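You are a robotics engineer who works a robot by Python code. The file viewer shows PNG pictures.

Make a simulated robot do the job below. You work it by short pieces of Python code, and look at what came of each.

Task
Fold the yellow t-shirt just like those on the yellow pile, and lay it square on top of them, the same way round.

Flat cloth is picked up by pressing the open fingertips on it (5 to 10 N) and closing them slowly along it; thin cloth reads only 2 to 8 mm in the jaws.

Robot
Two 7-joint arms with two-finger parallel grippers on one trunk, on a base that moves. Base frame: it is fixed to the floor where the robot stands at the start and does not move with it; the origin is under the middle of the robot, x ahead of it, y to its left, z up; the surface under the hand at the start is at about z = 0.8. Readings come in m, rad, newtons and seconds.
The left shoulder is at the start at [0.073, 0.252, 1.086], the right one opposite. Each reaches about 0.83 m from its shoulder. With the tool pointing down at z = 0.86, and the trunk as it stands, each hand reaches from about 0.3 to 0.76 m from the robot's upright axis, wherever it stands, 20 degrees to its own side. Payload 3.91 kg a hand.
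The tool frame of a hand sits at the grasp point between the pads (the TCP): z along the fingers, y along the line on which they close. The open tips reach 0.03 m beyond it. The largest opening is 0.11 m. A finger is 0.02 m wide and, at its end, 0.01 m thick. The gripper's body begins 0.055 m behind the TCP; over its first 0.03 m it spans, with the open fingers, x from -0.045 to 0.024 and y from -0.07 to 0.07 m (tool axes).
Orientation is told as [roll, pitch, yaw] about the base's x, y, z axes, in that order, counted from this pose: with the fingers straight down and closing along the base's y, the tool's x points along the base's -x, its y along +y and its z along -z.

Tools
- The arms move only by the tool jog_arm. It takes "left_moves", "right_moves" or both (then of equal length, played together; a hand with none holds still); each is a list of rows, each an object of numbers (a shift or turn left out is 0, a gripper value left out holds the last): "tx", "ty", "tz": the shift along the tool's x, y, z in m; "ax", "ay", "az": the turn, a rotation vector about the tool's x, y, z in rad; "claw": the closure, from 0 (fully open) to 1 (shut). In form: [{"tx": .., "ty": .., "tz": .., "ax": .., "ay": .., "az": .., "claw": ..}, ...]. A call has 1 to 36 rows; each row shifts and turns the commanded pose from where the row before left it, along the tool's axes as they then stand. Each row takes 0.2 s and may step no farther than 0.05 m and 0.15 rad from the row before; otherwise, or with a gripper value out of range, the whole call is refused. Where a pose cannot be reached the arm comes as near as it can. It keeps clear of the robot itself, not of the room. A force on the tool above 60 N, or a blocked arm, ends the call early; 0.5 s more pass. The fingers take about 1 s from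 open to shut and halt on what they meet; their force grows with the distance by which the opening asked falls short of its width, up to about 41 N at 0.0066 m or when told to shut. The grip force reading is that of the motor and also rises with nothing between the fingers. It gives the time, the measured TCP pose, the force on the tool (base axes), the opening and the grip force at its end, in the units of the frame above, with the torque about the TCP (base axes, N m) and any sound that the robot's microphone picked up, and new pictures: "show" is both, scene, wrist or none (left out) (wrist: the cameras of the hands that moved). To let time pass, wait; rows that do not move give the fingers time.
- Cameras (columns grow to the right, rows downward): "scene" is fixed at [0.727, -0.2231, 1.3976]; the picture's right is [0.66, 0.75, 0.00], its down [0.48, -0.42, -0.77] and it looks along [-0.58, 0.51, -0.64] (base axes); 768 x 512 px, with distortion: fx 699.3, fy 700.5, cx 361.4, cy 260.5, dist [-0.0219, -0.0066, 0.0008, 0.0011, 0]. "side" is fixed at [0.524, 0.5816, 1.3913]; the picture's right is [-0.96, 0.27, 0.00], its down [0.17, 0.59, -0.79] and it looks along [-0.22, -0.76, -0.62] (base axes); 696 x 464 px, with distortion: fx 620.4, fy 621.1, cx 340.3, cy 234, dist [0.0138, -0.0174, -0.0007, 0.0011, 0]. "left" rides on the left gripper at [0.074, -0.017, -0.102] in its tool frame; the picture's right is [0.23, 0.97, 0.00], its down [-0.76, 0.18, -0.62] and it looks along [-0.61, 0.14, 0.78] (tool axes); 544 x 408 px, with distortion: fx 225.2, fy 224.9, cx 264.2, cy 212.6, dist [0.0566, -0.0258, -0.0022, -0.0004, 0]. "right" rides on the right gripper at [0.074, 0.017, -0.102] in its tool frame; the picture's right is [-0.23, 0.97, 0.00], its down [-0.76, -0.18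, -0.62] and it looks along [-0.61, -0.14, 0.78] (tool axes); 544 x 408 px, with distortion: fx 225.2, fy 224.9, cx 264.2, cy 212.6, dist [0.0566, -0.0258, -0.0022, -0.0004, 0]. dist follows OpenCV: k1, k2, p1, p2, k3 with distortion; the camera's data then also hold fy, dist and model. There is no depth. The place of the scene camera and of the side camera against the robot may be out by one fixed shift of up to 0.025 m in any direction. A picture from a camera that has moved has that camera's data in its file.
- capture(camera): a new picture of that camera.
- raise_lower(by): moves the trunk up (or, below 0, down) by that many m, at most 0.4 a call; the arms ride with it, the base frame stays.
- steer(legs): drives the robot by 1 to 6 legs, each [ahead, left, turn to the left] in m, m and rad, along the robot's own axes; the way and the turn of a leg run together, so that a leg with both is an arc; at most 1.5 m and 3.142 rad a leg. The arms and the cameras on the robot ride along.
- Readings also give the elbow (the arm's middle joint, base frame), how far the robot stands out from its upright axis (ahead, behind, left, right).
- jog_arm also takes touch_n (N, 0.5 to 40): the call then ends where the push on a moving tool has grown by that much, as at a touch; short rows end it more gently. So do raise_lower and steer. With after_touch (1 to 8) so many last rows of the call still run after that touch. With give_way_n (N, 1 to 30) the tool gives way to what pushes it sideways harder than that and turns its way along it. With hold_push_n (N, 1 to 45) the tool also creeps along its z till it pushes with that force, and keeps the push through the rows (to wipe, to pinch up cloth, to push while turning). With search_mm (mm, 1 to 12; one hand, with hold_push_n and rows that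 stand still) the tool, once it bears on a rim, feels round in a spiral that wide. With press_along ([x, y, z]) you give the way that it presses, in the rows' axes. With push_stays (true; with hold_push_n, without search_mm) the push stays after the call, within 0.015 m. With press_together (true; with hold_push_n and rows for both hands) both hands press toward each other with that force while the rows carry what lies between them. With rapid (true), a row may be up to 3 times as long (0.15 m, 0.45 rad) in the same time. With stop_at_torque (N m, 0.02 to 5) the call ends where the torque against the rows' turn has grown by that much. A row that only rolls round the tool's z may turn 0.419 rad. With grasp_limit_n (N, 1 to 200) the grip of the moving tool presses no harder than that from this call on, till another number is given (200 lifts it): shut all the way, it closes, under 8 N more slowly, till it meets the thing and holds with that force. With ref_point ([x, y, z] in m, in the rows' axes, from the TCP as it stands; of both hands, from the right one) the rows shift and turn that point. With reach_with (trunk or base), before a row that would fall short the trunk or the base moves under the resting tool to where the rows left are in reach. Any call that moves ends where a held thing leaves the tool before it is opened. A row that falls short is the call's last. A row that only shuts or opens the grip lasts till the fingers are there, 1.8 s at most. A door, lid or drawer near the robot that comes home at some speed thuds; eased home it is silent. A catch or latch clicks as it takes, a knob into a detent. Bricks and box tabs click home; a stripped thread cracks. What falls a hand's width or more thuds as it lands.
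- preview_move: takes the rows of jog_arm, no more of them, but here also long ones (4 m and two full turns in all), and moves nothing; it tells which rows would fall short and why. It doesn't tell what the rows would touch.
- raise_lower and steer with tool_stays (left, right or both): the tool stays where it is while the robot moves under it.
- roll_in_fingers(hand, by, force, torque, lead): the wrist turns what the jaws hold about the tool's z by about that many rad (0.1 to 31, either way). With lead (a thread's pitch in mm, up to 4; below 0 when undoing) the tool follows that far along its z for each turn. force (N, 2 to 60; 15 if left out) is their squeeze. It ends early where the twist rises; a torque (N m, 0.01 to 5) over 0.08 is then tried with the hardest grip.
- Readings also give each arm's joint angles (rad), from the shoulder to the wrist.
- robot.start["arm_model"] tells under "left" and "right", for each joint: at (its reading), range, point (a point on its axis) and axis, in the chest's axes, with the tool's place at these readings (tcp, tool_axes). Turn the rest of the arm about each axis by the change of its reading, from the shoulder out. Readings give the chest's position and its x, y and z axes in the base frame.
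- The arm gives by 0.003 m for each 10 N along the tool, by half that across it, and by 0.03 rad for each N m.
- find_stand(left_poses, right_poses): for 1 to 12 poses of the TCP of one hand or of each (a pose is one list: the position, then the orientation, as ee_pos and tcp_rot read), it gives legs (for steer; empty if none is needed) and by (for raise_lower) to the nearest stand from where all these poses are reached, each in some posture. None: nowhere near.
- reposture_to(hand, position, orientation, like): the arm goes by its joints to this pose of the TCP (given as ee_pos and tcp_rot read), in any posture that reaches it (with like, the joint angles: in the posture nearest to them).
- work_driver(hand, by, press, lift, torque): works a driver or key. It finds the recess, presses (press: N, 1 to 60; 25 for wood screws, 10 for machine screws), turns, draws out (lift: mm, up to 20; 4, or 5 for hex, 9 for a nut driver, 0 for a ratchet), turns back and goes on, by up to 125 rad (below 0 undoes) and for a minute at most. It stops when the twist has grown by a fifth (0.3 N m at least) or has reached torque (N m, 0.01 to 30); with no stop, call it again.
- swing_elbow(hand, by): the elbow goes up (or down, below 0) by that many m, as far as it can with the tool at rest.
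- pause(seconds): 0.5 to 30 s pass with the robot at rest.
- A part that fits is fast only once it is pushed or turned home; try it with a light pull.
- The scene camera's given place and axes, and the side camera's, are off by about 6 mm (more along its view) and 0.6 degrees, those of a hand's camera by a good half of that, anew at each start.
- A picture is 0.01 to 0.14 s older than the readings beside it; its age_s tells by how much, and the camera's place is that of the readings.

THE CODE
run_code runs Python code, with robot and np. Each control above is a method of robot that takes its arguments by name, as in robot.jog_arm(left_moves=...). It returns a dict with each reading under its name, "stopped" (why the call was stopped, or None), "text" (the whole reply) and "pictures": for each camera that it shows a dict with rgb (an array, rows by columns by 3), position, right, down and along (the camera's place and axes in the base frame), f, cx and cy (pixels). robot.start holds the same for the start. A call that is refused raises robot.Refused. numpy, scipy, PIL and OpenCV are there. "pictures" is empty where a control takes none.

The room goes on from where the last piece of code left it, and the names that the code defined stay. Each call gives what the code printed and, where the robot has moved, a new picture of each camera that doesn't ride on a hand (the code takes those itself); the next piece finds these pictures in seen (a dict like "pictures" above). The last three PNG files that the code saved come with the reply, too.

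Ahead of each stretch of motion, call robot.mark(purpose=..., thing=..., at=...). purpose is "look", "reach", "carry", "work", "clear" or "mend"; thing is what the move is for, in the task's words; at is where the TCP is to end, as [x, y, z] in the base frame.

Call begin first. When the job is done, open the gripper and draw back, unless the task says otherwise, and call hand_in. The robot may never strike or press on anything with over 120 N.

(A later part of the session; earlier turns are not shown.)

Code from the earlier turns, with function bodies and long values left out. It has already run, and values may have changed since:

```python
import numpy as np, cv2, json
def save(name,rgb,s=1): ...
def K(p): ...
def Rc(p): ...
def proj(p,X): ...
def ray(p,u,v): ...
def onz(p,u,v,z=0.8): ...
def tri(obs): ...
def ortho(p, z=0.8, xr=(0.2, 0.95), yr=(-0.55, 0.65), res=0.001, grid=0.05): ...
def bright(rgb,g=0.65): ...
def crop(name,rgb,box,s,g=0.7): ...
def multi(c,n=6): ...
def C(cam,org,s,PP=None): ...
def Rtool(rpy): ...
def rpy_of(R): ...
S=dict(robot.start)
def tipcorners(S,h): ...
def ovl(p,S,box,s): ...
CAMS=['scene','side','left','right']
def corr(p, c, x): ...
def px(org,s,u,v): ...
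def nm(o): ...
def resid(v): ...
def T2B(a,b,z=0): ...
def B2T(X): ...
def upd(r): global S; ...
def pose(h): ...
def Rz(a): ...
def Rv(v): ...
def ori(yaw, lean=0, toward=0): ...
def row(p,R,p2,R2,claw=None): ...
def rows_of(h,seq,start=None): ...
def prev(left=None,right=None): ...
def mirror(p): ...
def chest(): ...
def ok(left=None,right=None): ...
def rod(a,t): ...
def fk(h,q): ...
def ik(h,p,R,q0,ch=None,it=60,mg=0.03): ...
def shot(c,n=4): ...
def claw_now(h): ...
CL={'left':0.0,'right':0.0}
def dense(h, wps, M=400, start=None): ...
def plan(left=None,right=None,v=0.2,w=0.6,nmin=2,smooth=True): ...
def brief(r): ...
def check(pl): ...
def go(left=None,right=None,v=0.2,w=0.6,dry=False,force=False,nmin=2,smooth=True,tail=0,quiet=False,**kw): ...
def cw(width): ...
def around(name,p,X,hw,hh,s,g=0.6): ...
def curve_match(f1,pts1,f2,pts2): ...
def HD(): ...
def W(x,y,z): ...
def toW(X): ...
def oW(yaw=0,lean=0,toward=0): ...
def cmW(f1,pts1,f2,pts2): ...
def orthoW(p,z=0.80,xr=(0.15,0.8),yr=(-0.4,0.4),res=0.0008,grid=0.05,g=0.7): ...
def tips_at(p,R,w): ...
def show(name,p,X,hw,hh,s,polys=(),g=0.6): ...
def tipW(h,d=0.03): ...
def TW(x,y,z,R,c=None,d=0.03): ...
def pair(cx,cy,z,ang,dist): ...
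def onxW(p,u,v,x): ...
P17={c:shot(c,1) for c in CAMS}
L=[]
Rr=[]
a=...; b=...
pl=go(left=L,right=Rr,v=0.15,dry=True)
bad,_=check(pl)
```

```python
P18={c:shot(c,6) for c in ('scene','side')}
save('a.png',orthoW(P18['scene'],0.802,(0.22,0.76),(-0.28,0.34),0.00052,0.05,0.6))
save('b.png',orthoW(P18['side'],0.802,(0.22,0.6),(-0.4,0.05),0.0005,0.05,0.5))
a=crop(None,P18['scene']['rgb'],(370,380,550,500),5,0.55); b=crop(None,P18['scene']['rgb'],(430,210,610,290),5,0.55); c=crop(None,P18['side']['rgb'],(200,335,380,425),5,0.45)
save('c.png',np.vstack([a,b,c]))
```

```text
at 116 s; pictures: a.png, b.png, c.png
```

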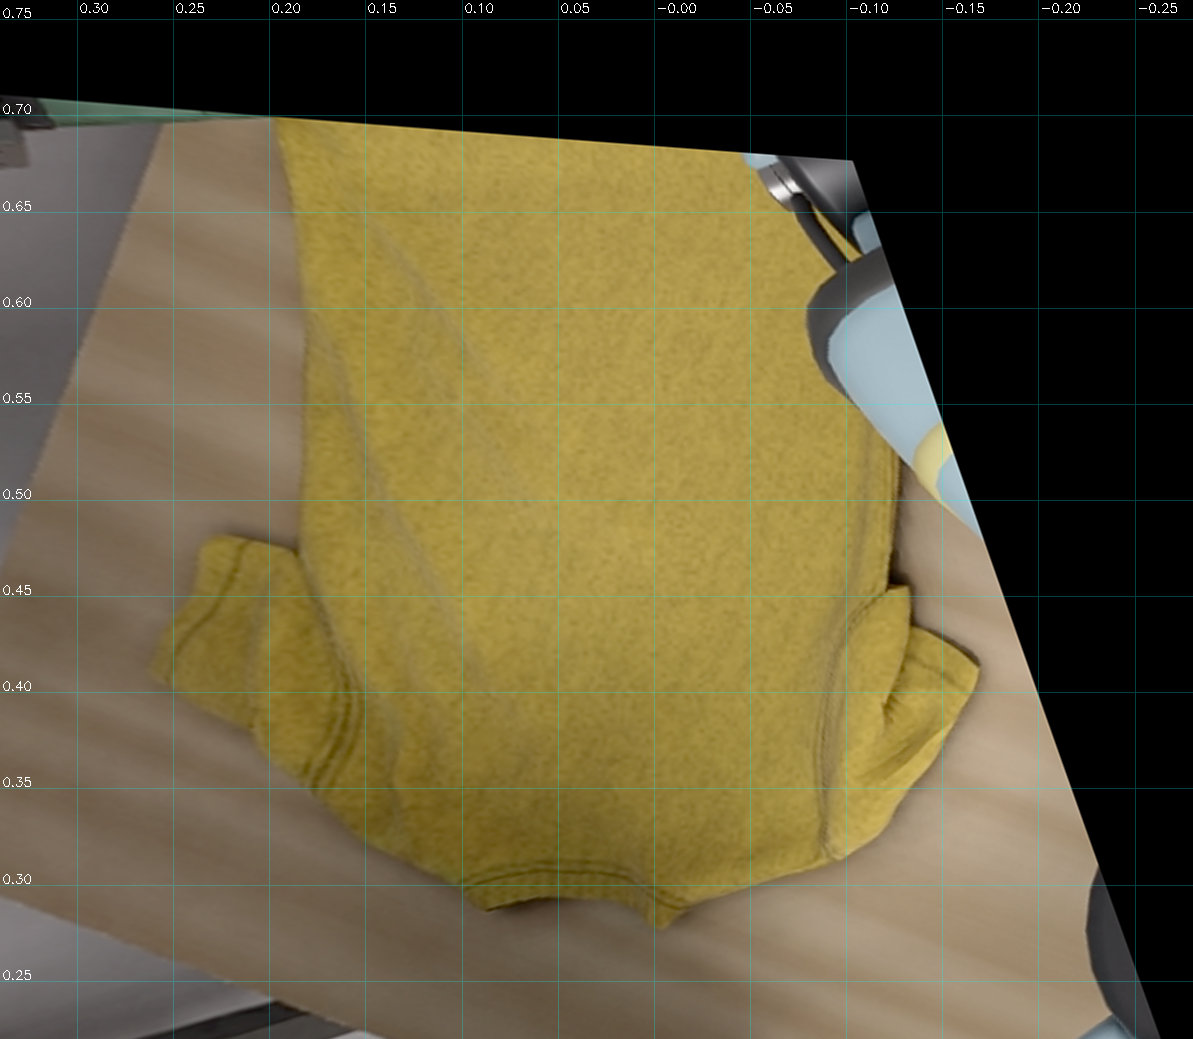

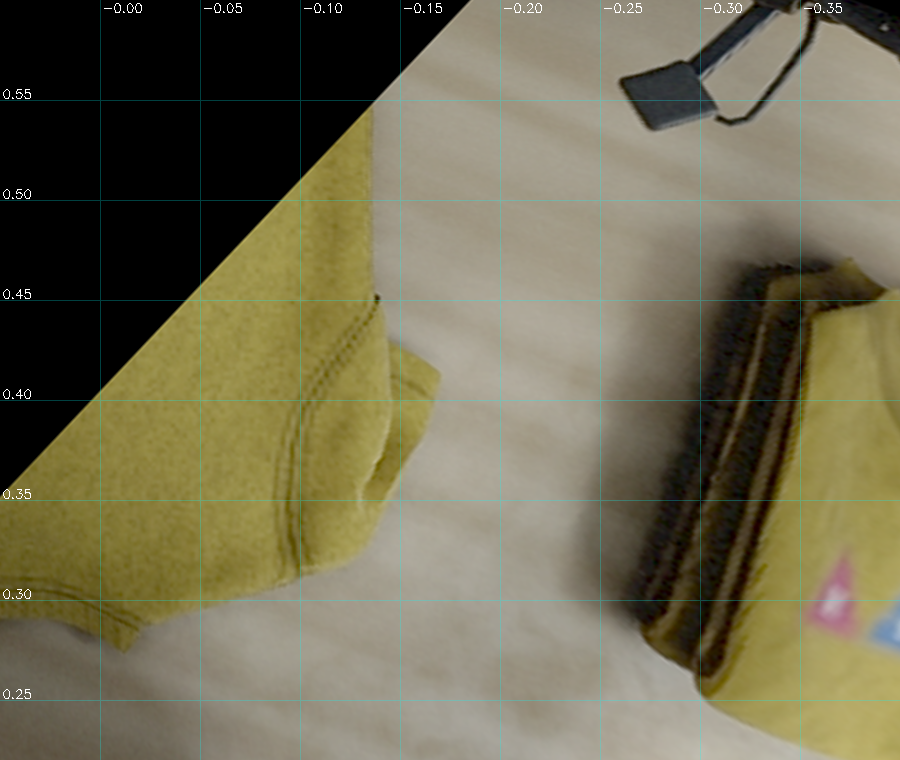

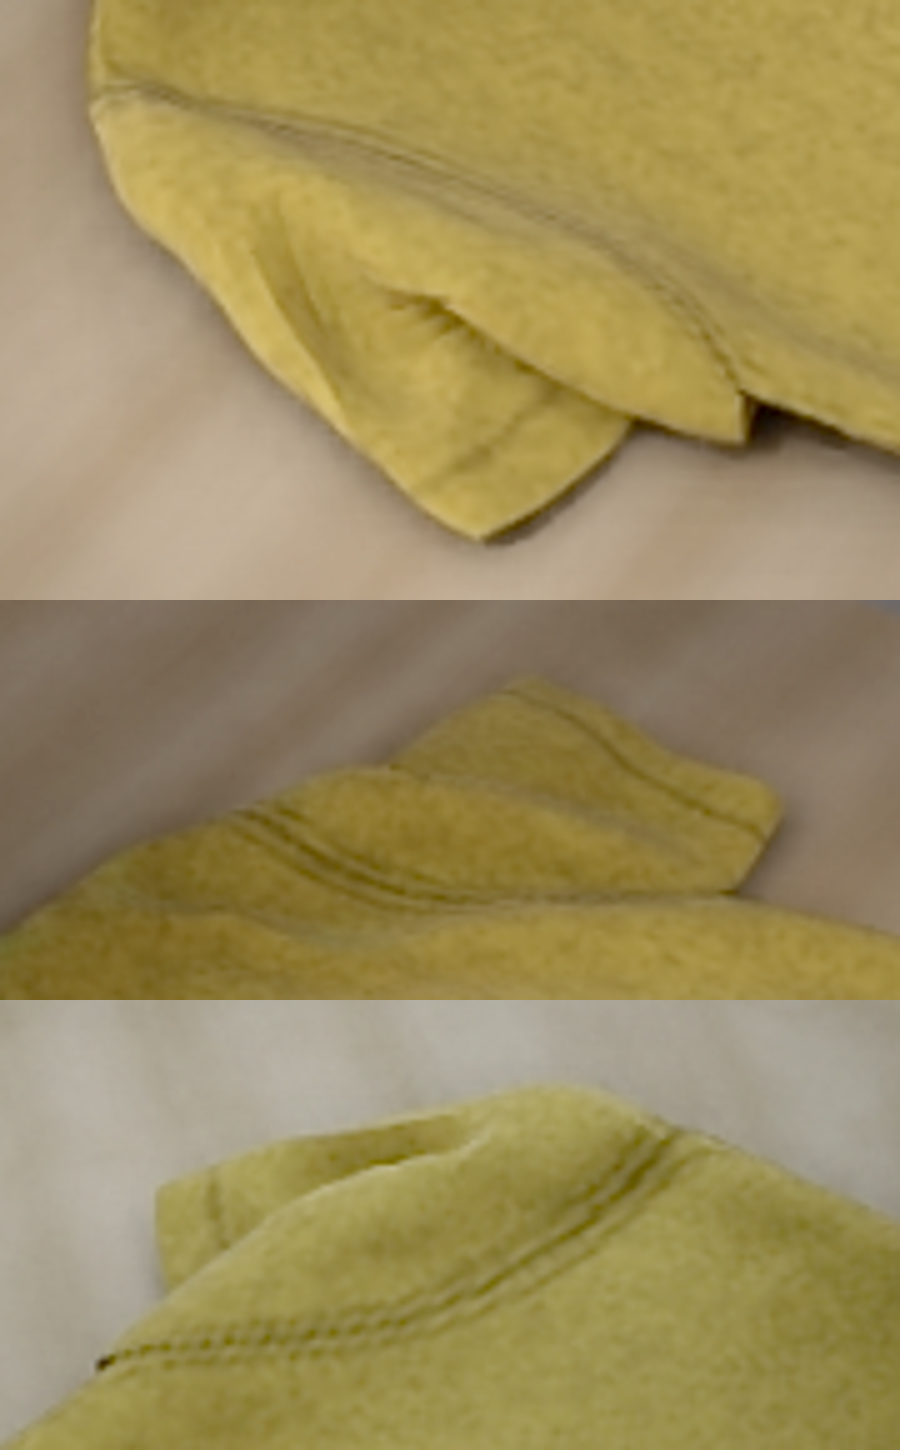

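```python
SA=np.radians(-3.3); SO=np.array([0.283,0.041]); SU=np.array([np.cos(SA),np.sin(SA)]); SN=np.array([-np.sin(SA),np.cos(SA)])
def SH(s,l,z): q=SO+s*SU+l*SN; return (q[0],q[1],z)
def toSH(X): d=np.array(X[:2])-SO; return np.array([d@SU,d@SN,X[2]])
print(toSH(tipW('left')),toSH(tipW('right')),toW(S['right_elbow']))
p,R=pose('left')
RS=oW(48,0,0)
wpL=[(p+[0,0,-0.002],R,cw(0.022)),(p-0.035*R[:,2]+[0,0,0.004],R,cw(0.024)),(W(0.60,0.17,0.97),oW(5,15,-40),cw(0.05)),TW(0.47,0.02,0.96,oW(30),cw(0.05)),TW(0.416,-0.155,0.85,RS,cw(0.045))]
pl=go(left=wpL,v=0.2,dry=True)
```

```text
[0.4136 0.1539 0.8217] [ 0.4325 -0.1499  0.8212] [ 0.3565 -0.4099  1.016 ]
rows 19 every row is in reach
at 116 s; pictures: scene, side
```

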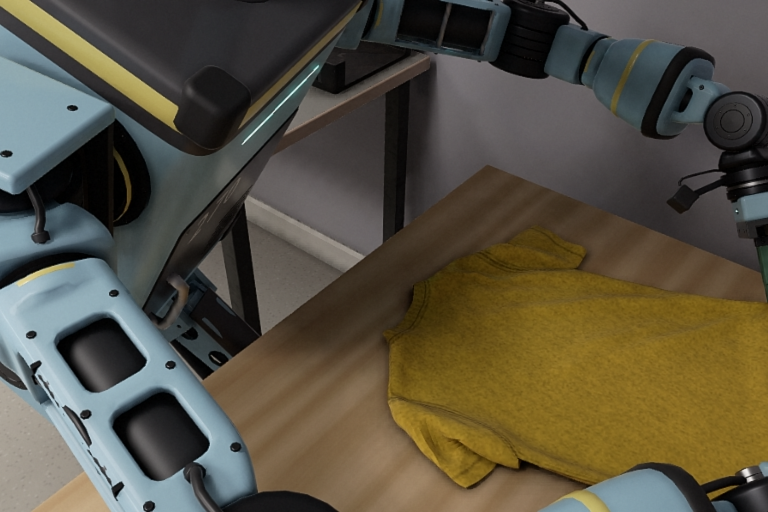

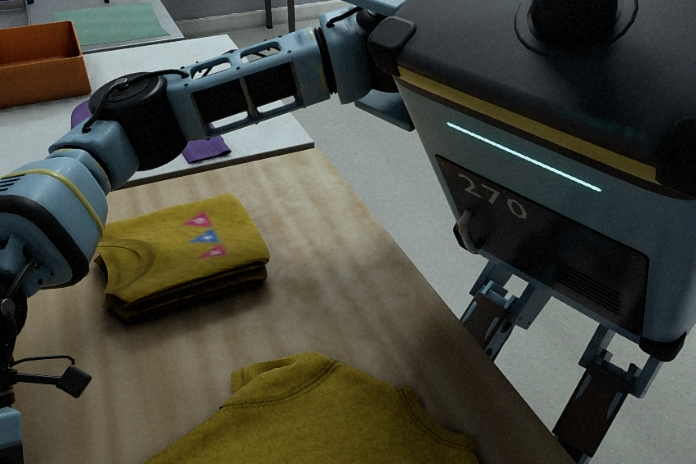

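```python
robot.mark(purpose='clear',thing='yellow t-shirt',at=list(wpL[2][0]))
r=go(left=wpL[:1],v=0.1,tail=1,quiet=True)
r=go(left=[wpL[1],(W(0.58,0.12,1.0),oW(10,10,-40),cw(0.07))],v=0.2,quiet=True)
P19={c:shot(c,3) for c in ('left','scene')}
robot.mark(purpose='reach',thing='sleeve of the yellow t-shirt',at=list(wpL[-1][0]))
r=go(left=[TW(0.45,-0.07,0.92,oW(35),cw(0.05)),TW(0.412,-0.155,0.84,RS,cw(0.045))],v=0.2)
P20={c:shot(c,3) for c in ('left','scene','side')}
save('a.png',orthoW(P19['left'],0.802,(0.45,0.8),(-0.2,0.3),0.0005,0.05))
tipS=W(0.412,-0.155,0.80); p,R=pose('left')
pol=[(q,(255,0,0)) for q in tips_at(tipS+[0,0,0.03],RS,0.045)]+[(q,(0,0,255)) for q in tips_at(p,R,0.045)]
fl=show('b.png',P20['left'],tipS,130,110,4.5,pol); fe=show('c.png',P20['side'],tipS,90,70,6,pol,0.45)
```

```text
t 122.1 stopped: None
left p [0.5135, 0.0991, 0.8711] rpy [ 0.2  0.3 76.3] F [-0.6, 0.6, 0.0] w 0.0454 gf 0.1 q [2.105, -0.218, -1.648, 1.375, 1.59, -1.494, 2.426]
right p [0.7594, 0.2387, 0.8439] rpy [ 36.5 -22.8  20.8] F [-0.5, -0.5, 0.0] w 0.002 gf 40.8 q [1.852, 0.585, -1.442, 1.218, -1.461, 0.801, -2.646]
left joints allow a turn about the tool's z of [5.411, -0.524]
at 122 s; pictures: scene, side, a.png, b.png, c.png
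```

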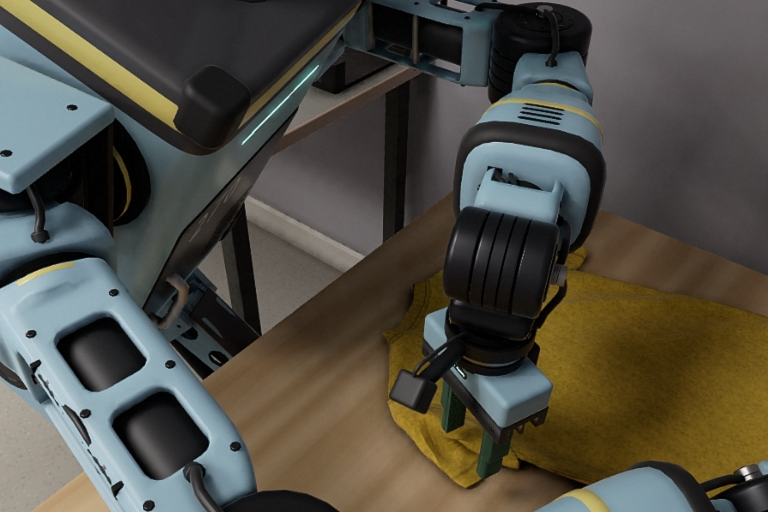

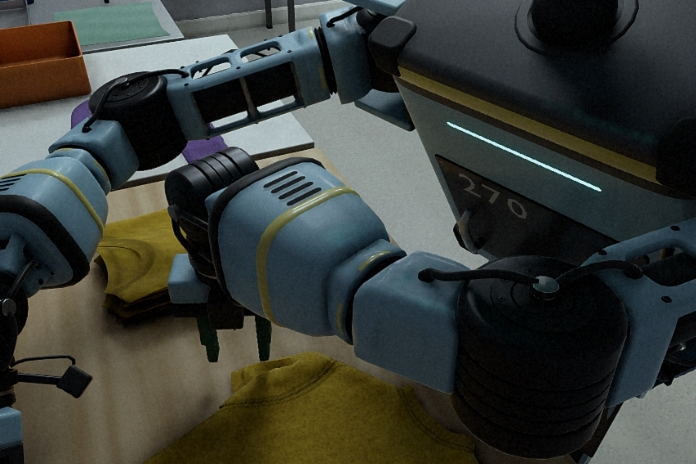

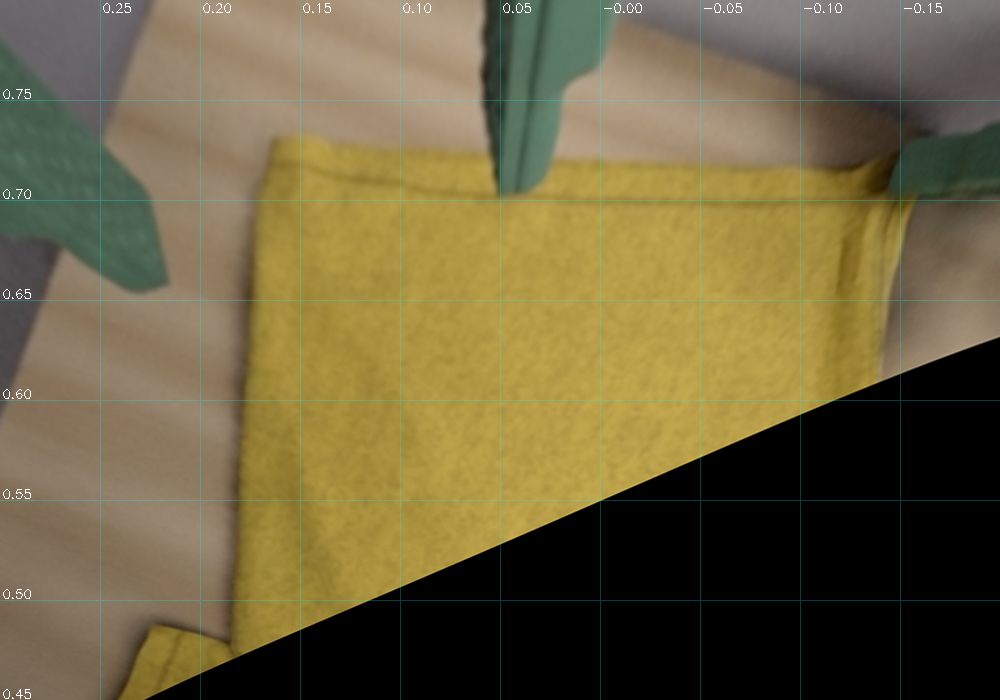

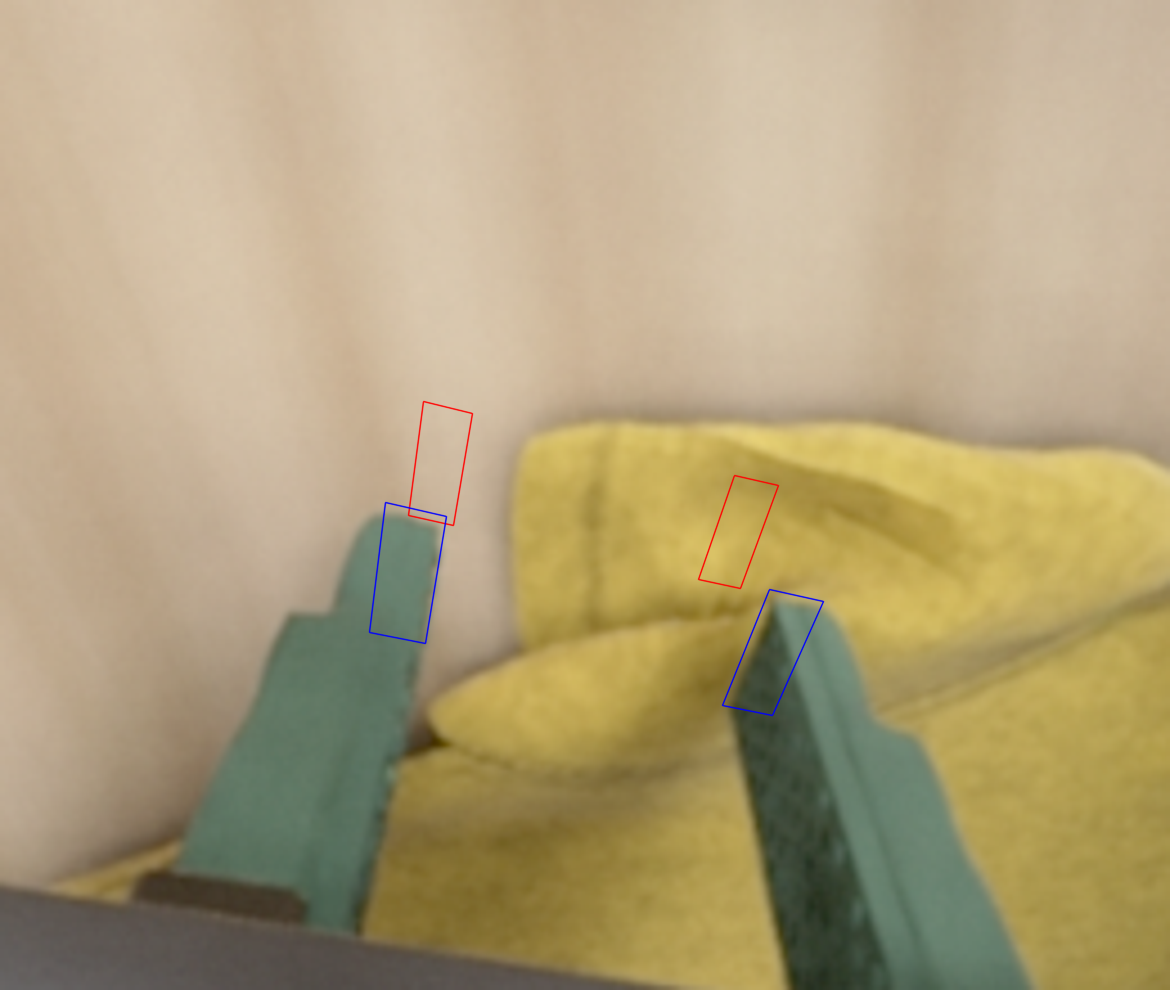

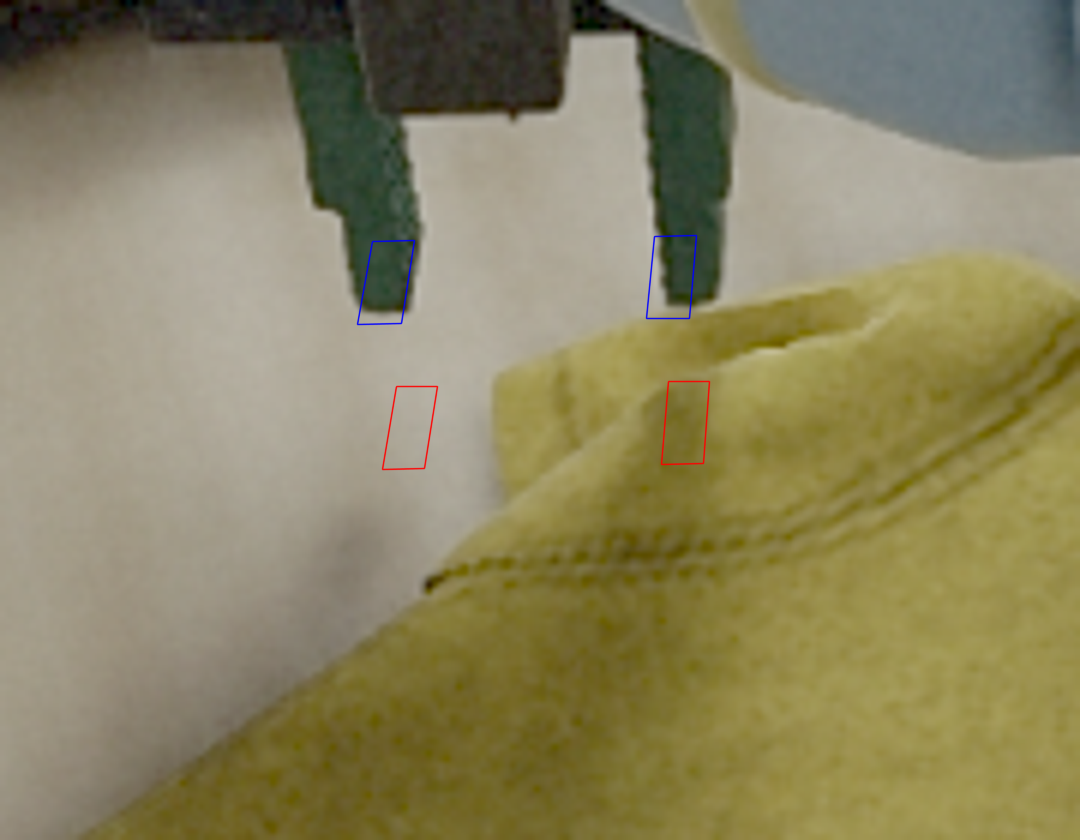

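```python
SA=np.radians(-3.9); SO=np.array([0.283,0.040]); SU=np.array([np.cos(SA),np.sin(SA)]); SN=np.array([-np.sin(SA),np.cos(SA)])
RS=oW(55)
r=go(left=[TW(0.415,-0.1545,0.815,RS,cw(0.042))],v=0.1,quiet=True)
r=go(left=[TW(0.415,-0.1545,0.790,RS)],v=0.02,touch_n=5)
print(tipW('left'))
P20={c:shot(c,3) for c in ('left','side')}
fl=show('b.png',P20['left'],tipS,130,110,4.5); fe=show('c.png',P20['side'],tipS,90,70,6,g=0.45)
```

```text
t 125.4 stopped: stopped in row 7 (left hand): the force on the tool changed by as much as was asked; the commanded pose now lies on the row's line, as far along as the tool got
left p [0.5161, 0.1012, 0.8309] rpy [ 0.1 -0.1 83.2] F [0.3, 0.3, 2.1] w 0.0423 gf 0.1 q [2.035, -0.225, -1.7, 1.346, 1.529, -1.449, 2.532]
right p [0.7591, 0.2385, 0.8444] rpy [ 36.5 -22.8  20.8] F [-0.6, -0.2, 0.1] w 0.002 gf 40.9 q [1.852, 0.585, -1.442, 1.218, -1.461, 0.801, -2.646]
left joints allow a turn about the tool's z of [5.411, -0.524]
stopped in row 7 (left hand) the force on the tool changed by as much as was asked; the commanded pose now lies on the row's line, as far along as the tool got
[ 0.4151 -0.1548  0.8009]
at 125 s; pictures: scene, side, b.png, c.png
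```

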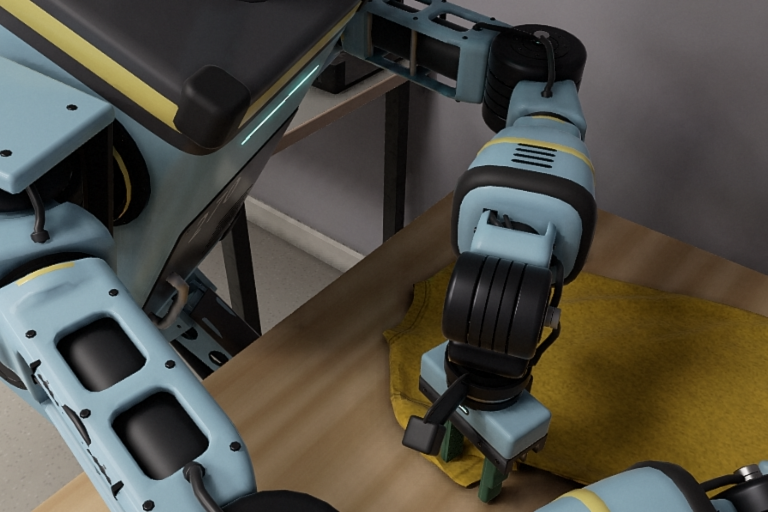

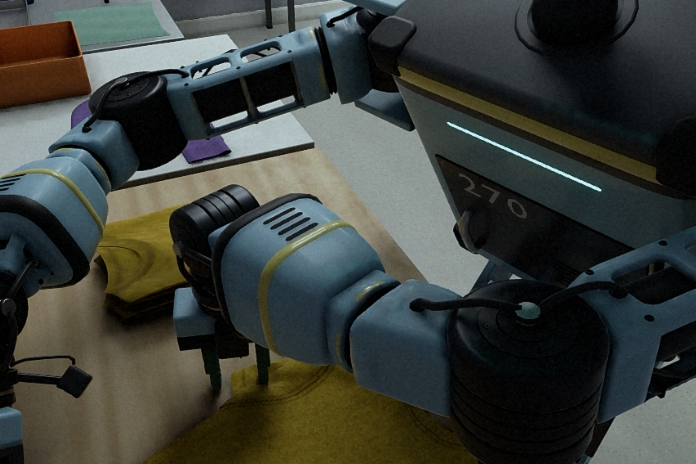

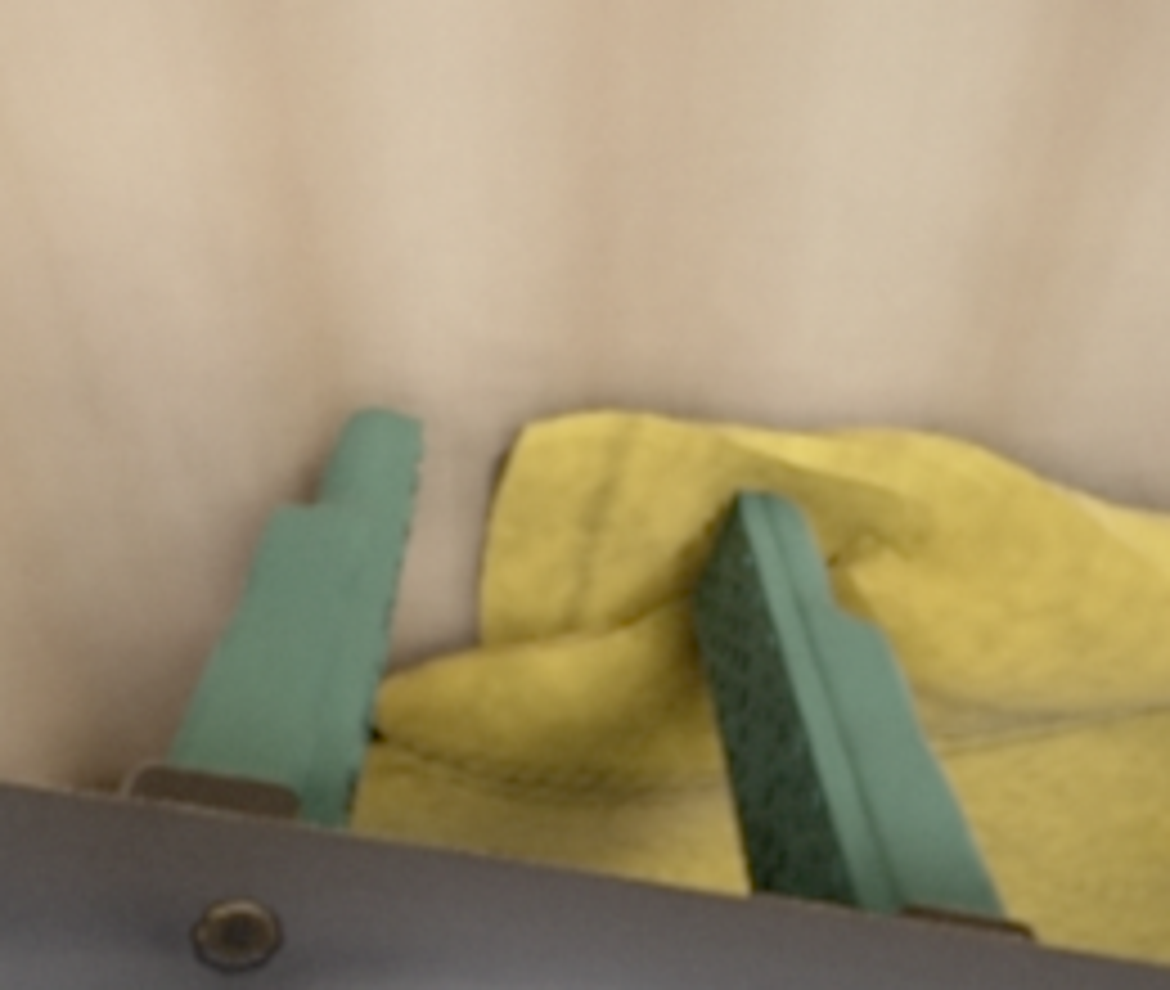

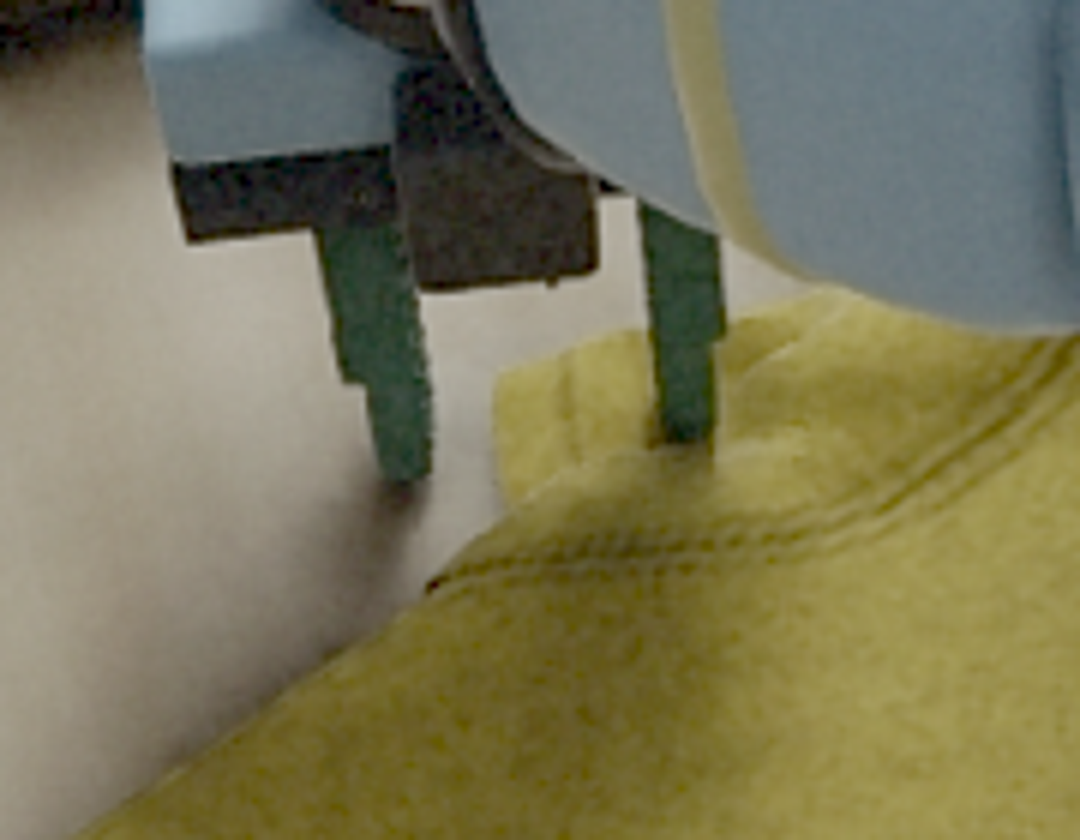

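```python
def pinch(h,shift=0.0,n=5,push=5,dx=0.0,both=None):
    c0=1-S[h+'_gripper_width']/0.11
    rows=[dict(ty=shift/n,tx=dx/n,claw=float(c0+(1-c0)*(i+1)/n)) for i in range(n)]+[{'claw':1.0}]
    r=upd(robot.jog_arm(**{h+'_moves':rows},hold_push_n=push)); CL[h]=1.0; brief(r); return r
r=pinch('left',shift=0.014,dx=0.002)
print(tipW('left'))
robot.mark(purpose='work',thing='sleeve of the yellow t-shirt',at=list(W(0.39,-0.17,0.87)))
r=go(left=[TW(0.398,-0.155,0.822,oW(48)),TW(*SH(0.118,-0.208,0.838),oW(30))],v=0.08)
P21={c:shot(c,3) for c in ('left','side','scene')}
fl=show('a.png',P21['left'],tipS,170,130,3.5); fe=show('b.png',P21['side'],tipS,110,80,5.5,g=0.45); fe=show('c.png',P21['scene'],tipS,130,90,4.5,g=0.55)
```

```text
t 126.8 stopped: None
left p [0.5026, 0.1004, 0.8304] rpy [-0.2 -0.1 83.7] F [1.3, 0.2, 4.6] w 0.0033 gf 18.4 q [2.035, -0.202, -1.7, 1.419, 1.513, -1.447, 2.594]
right p [0.7591, 0.2385, 0.8445] rpy [ 36.5 -22.8  20.8] F [-0.4, -0.3, -0.1] w 0.002 gf 41.3 q [1.852, 0.585, -1.442, 1.218, -1.461, 0.801, -2.646]
left joints allow a turn about the tool's z of [5.585, -0.349]
[ 0.403  -0.1492  0.8004]
t 129.0 stopped: None
left p [0.4993, 0.0699, 0.8661] rpy [-0.1  0.1 58.3] F [0.1, -0.3, 0.1] w 0.0032 gf 18.6 q [2.011, -0.272, -1.569, 1.384, 1.475, -1.578, 2.176]
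right p [0.7592, 0.2386, 0.8444] rpy [ 36.5 -22.8  20.8] F [-0.5, 0.2, 0.1] w 0.002 gf 41.1 q [1.854, 0.585, -1.442, 1.22, -1.461, 0.801, -2.646]
left joints allow a turn about the tool's z of [1.396, -0.873]
at 129 s; pictures: scene, side, a.png, b.png, c.png
```

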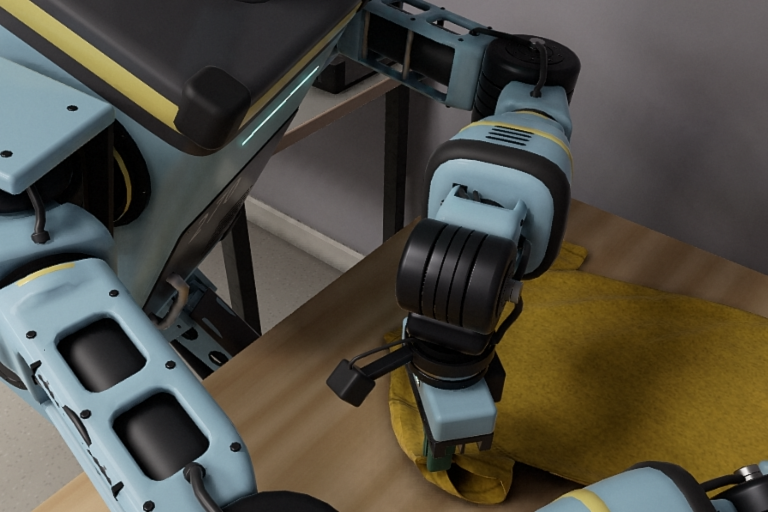

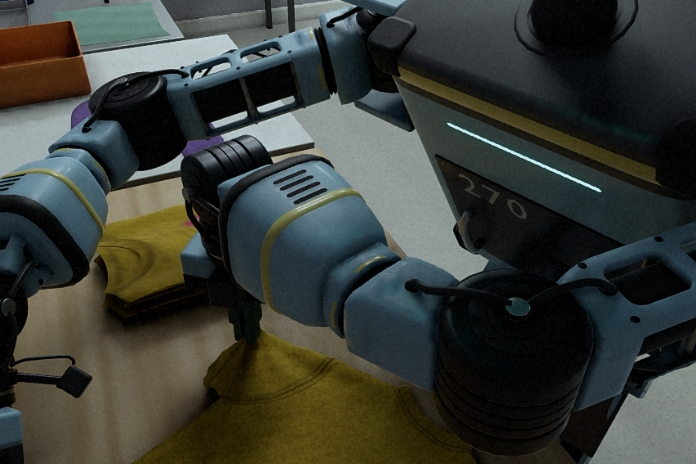

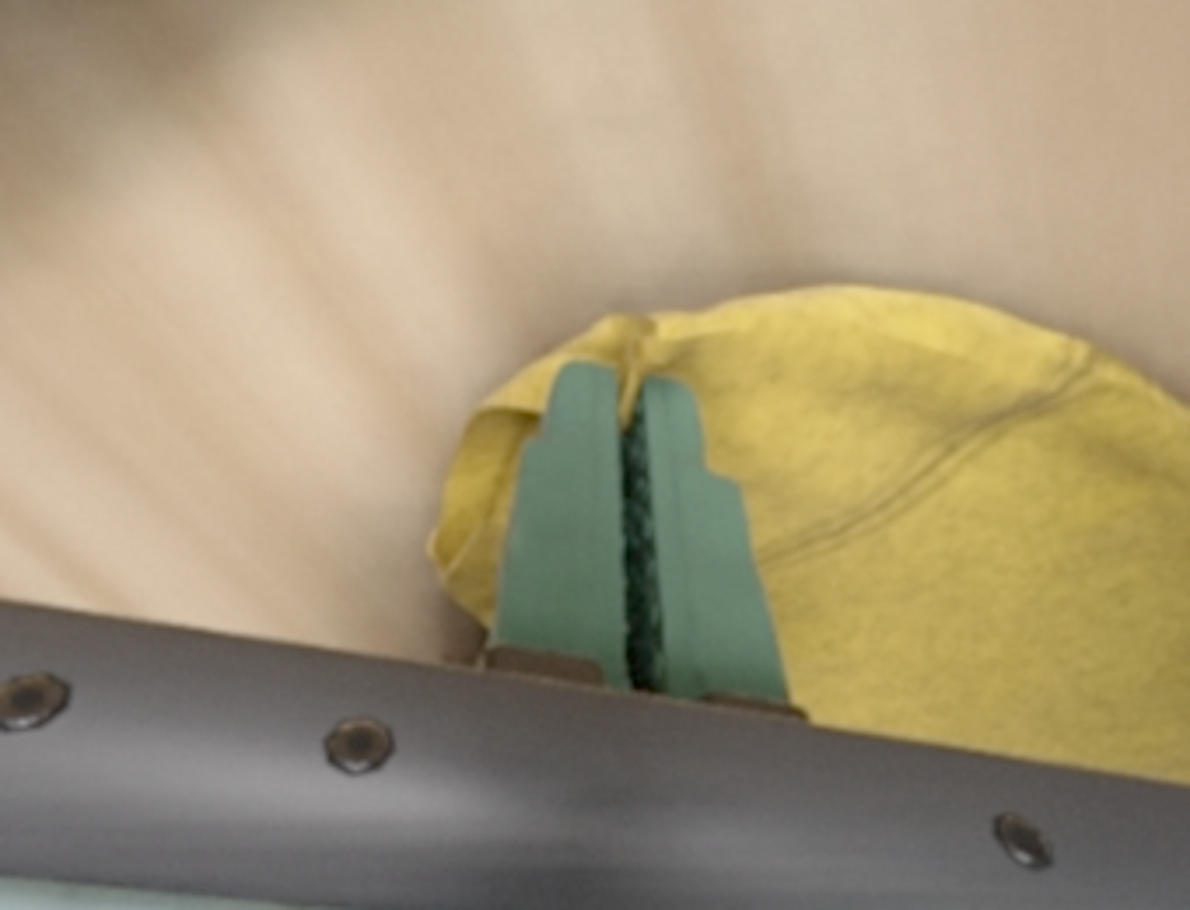

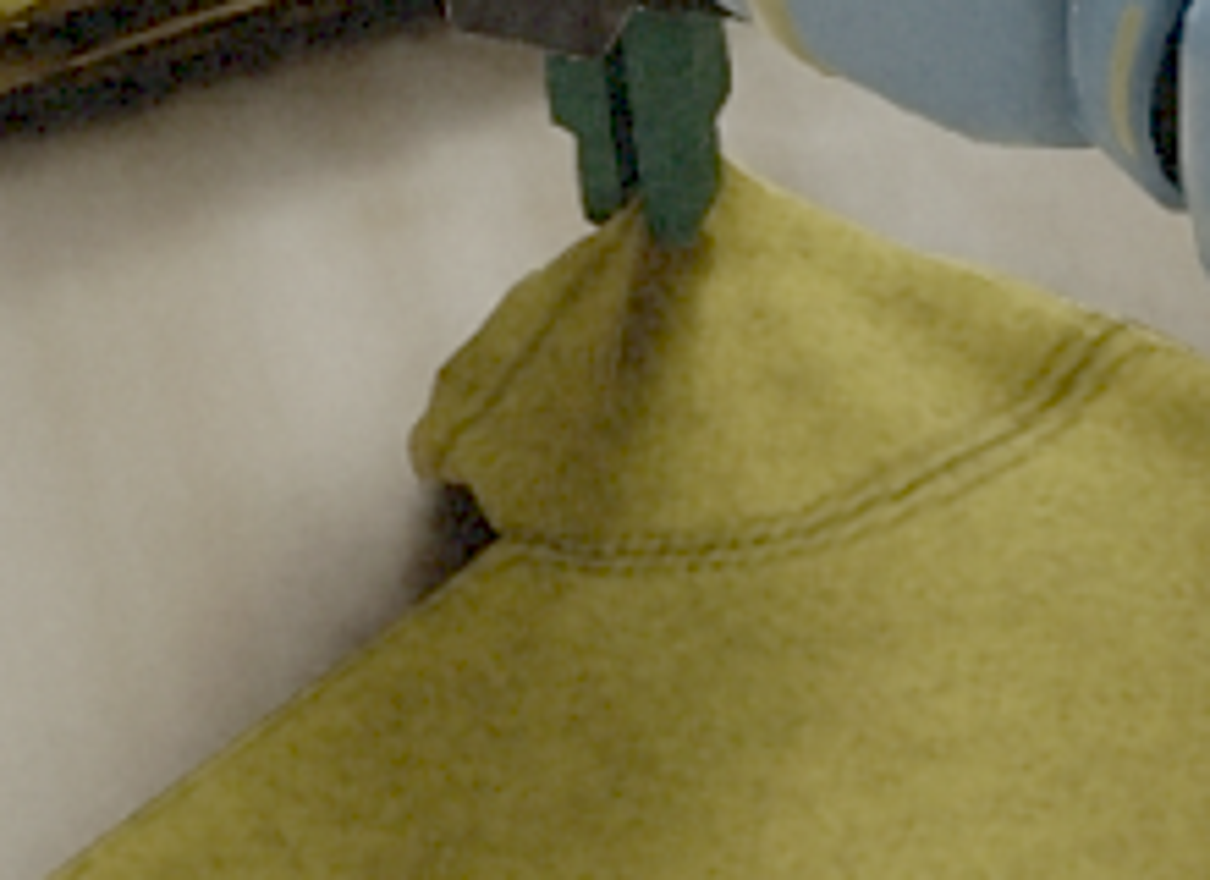

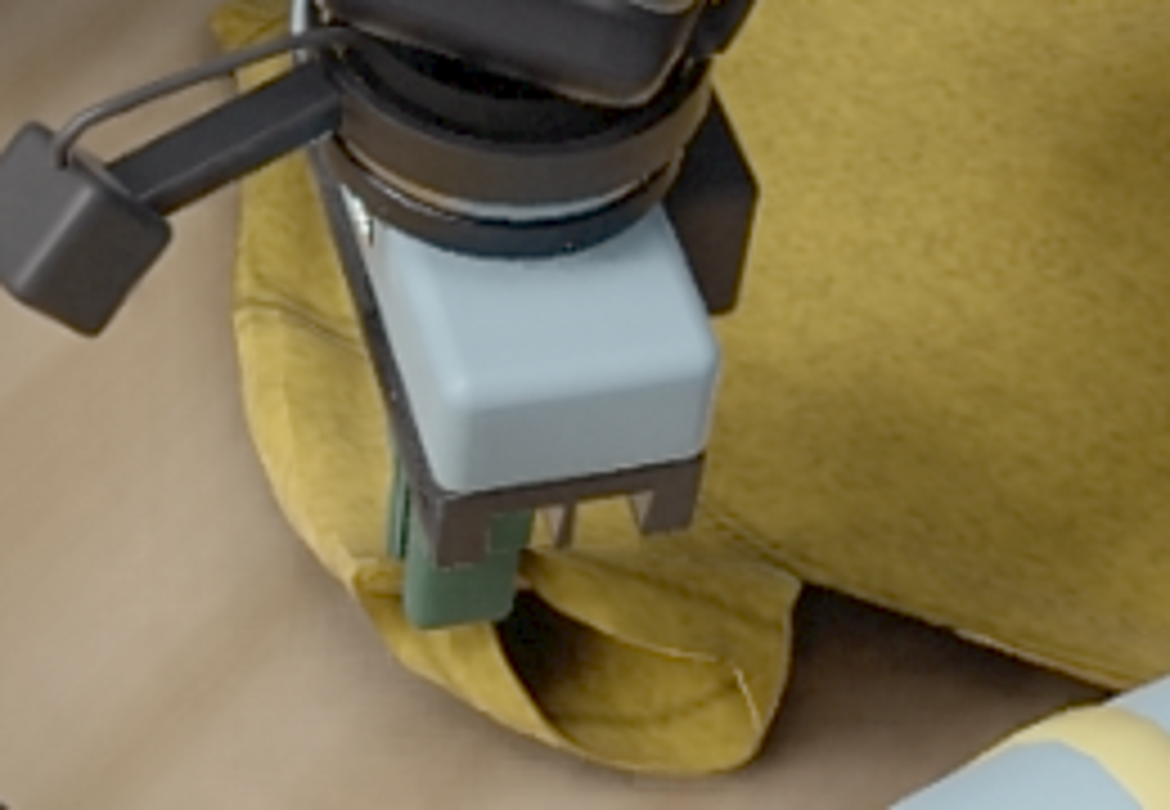

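```python
print(toSH(tipW('left')),toSH(tipW('right')))
L=[TW(*SH(0.116,-0.16,0.876),oW(17,5,-100)),TW(*SH(0.115,-0.0875,0.908),oW(-4,12,-100)),TW(*SH(0.115,-0.02,0.870),oW(-24,20,-110)),TW(*SH(0.115,0.032,0.826),oW(-38,25,-125))]
Rr=[TW(*SH(0.432,-0.120,0.841),oW(-1,39,38)),TW(*SH(0.432,-0.0875,0.852),oW(-2,37,18)),TW(*SH(0.432,-0.056,0.842),oW(-3,38,0)),TW(*SH(0.432,-0.032,0.822),oW(-4,40,-18))]
robot.mark(purpose='work',thing='yellow t-shirt',at=list(L[-1][0]))
r=go(left=L,right=Rr,v=0.1,w=0.45)
P22={c:shot(c,3) for c in CAMS}
save('a.png',orthoW(P22['side'],0.805,(0.22,0.6),(-0.2,0.15),0.0005,0.05,0.5)); save('b.png',orthoW(P22['scene'],0.805,(0.22,0.76),(-0.2,0.3),0.0006,0.05,0.6))
save('c.png',np.hstack([bright(P22['left']['rgb'],0.7),bright(P22['right']['rgb'],0.7)]),1.3)
```

```text
[ 0.1168 -0.2071  0.8361] [ 0.4337 -0.1442  0.8222]
t 133.1 stopped: None
left p [0.4009, 0.299, 0.8537] rpy [-24.8  -1.1  -9.4] F [0.5, -0.7, -0.6] w 0.0031 gf 17.8 q [1.763, 0.63, -1.349, 1.967, 1.662, -1.417, 0.62]
right p [0.6943, 0.3559, 0.845] rpy [-11.6 -38.5  28.6] F [-0.4, 0.0, 0.2] w 0.002 gf 40.6 q [2.046, 0.002, -1.805, 1.052, -2.229, 1.264, -1.82]
left joints allow a turn about the tool's z of [3.491, -2.443]
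right joints allow a turn about the tool's z of [5.061, -1.222]
at 133 s; pictures: scene, side, a.png, b.png, c.png
```

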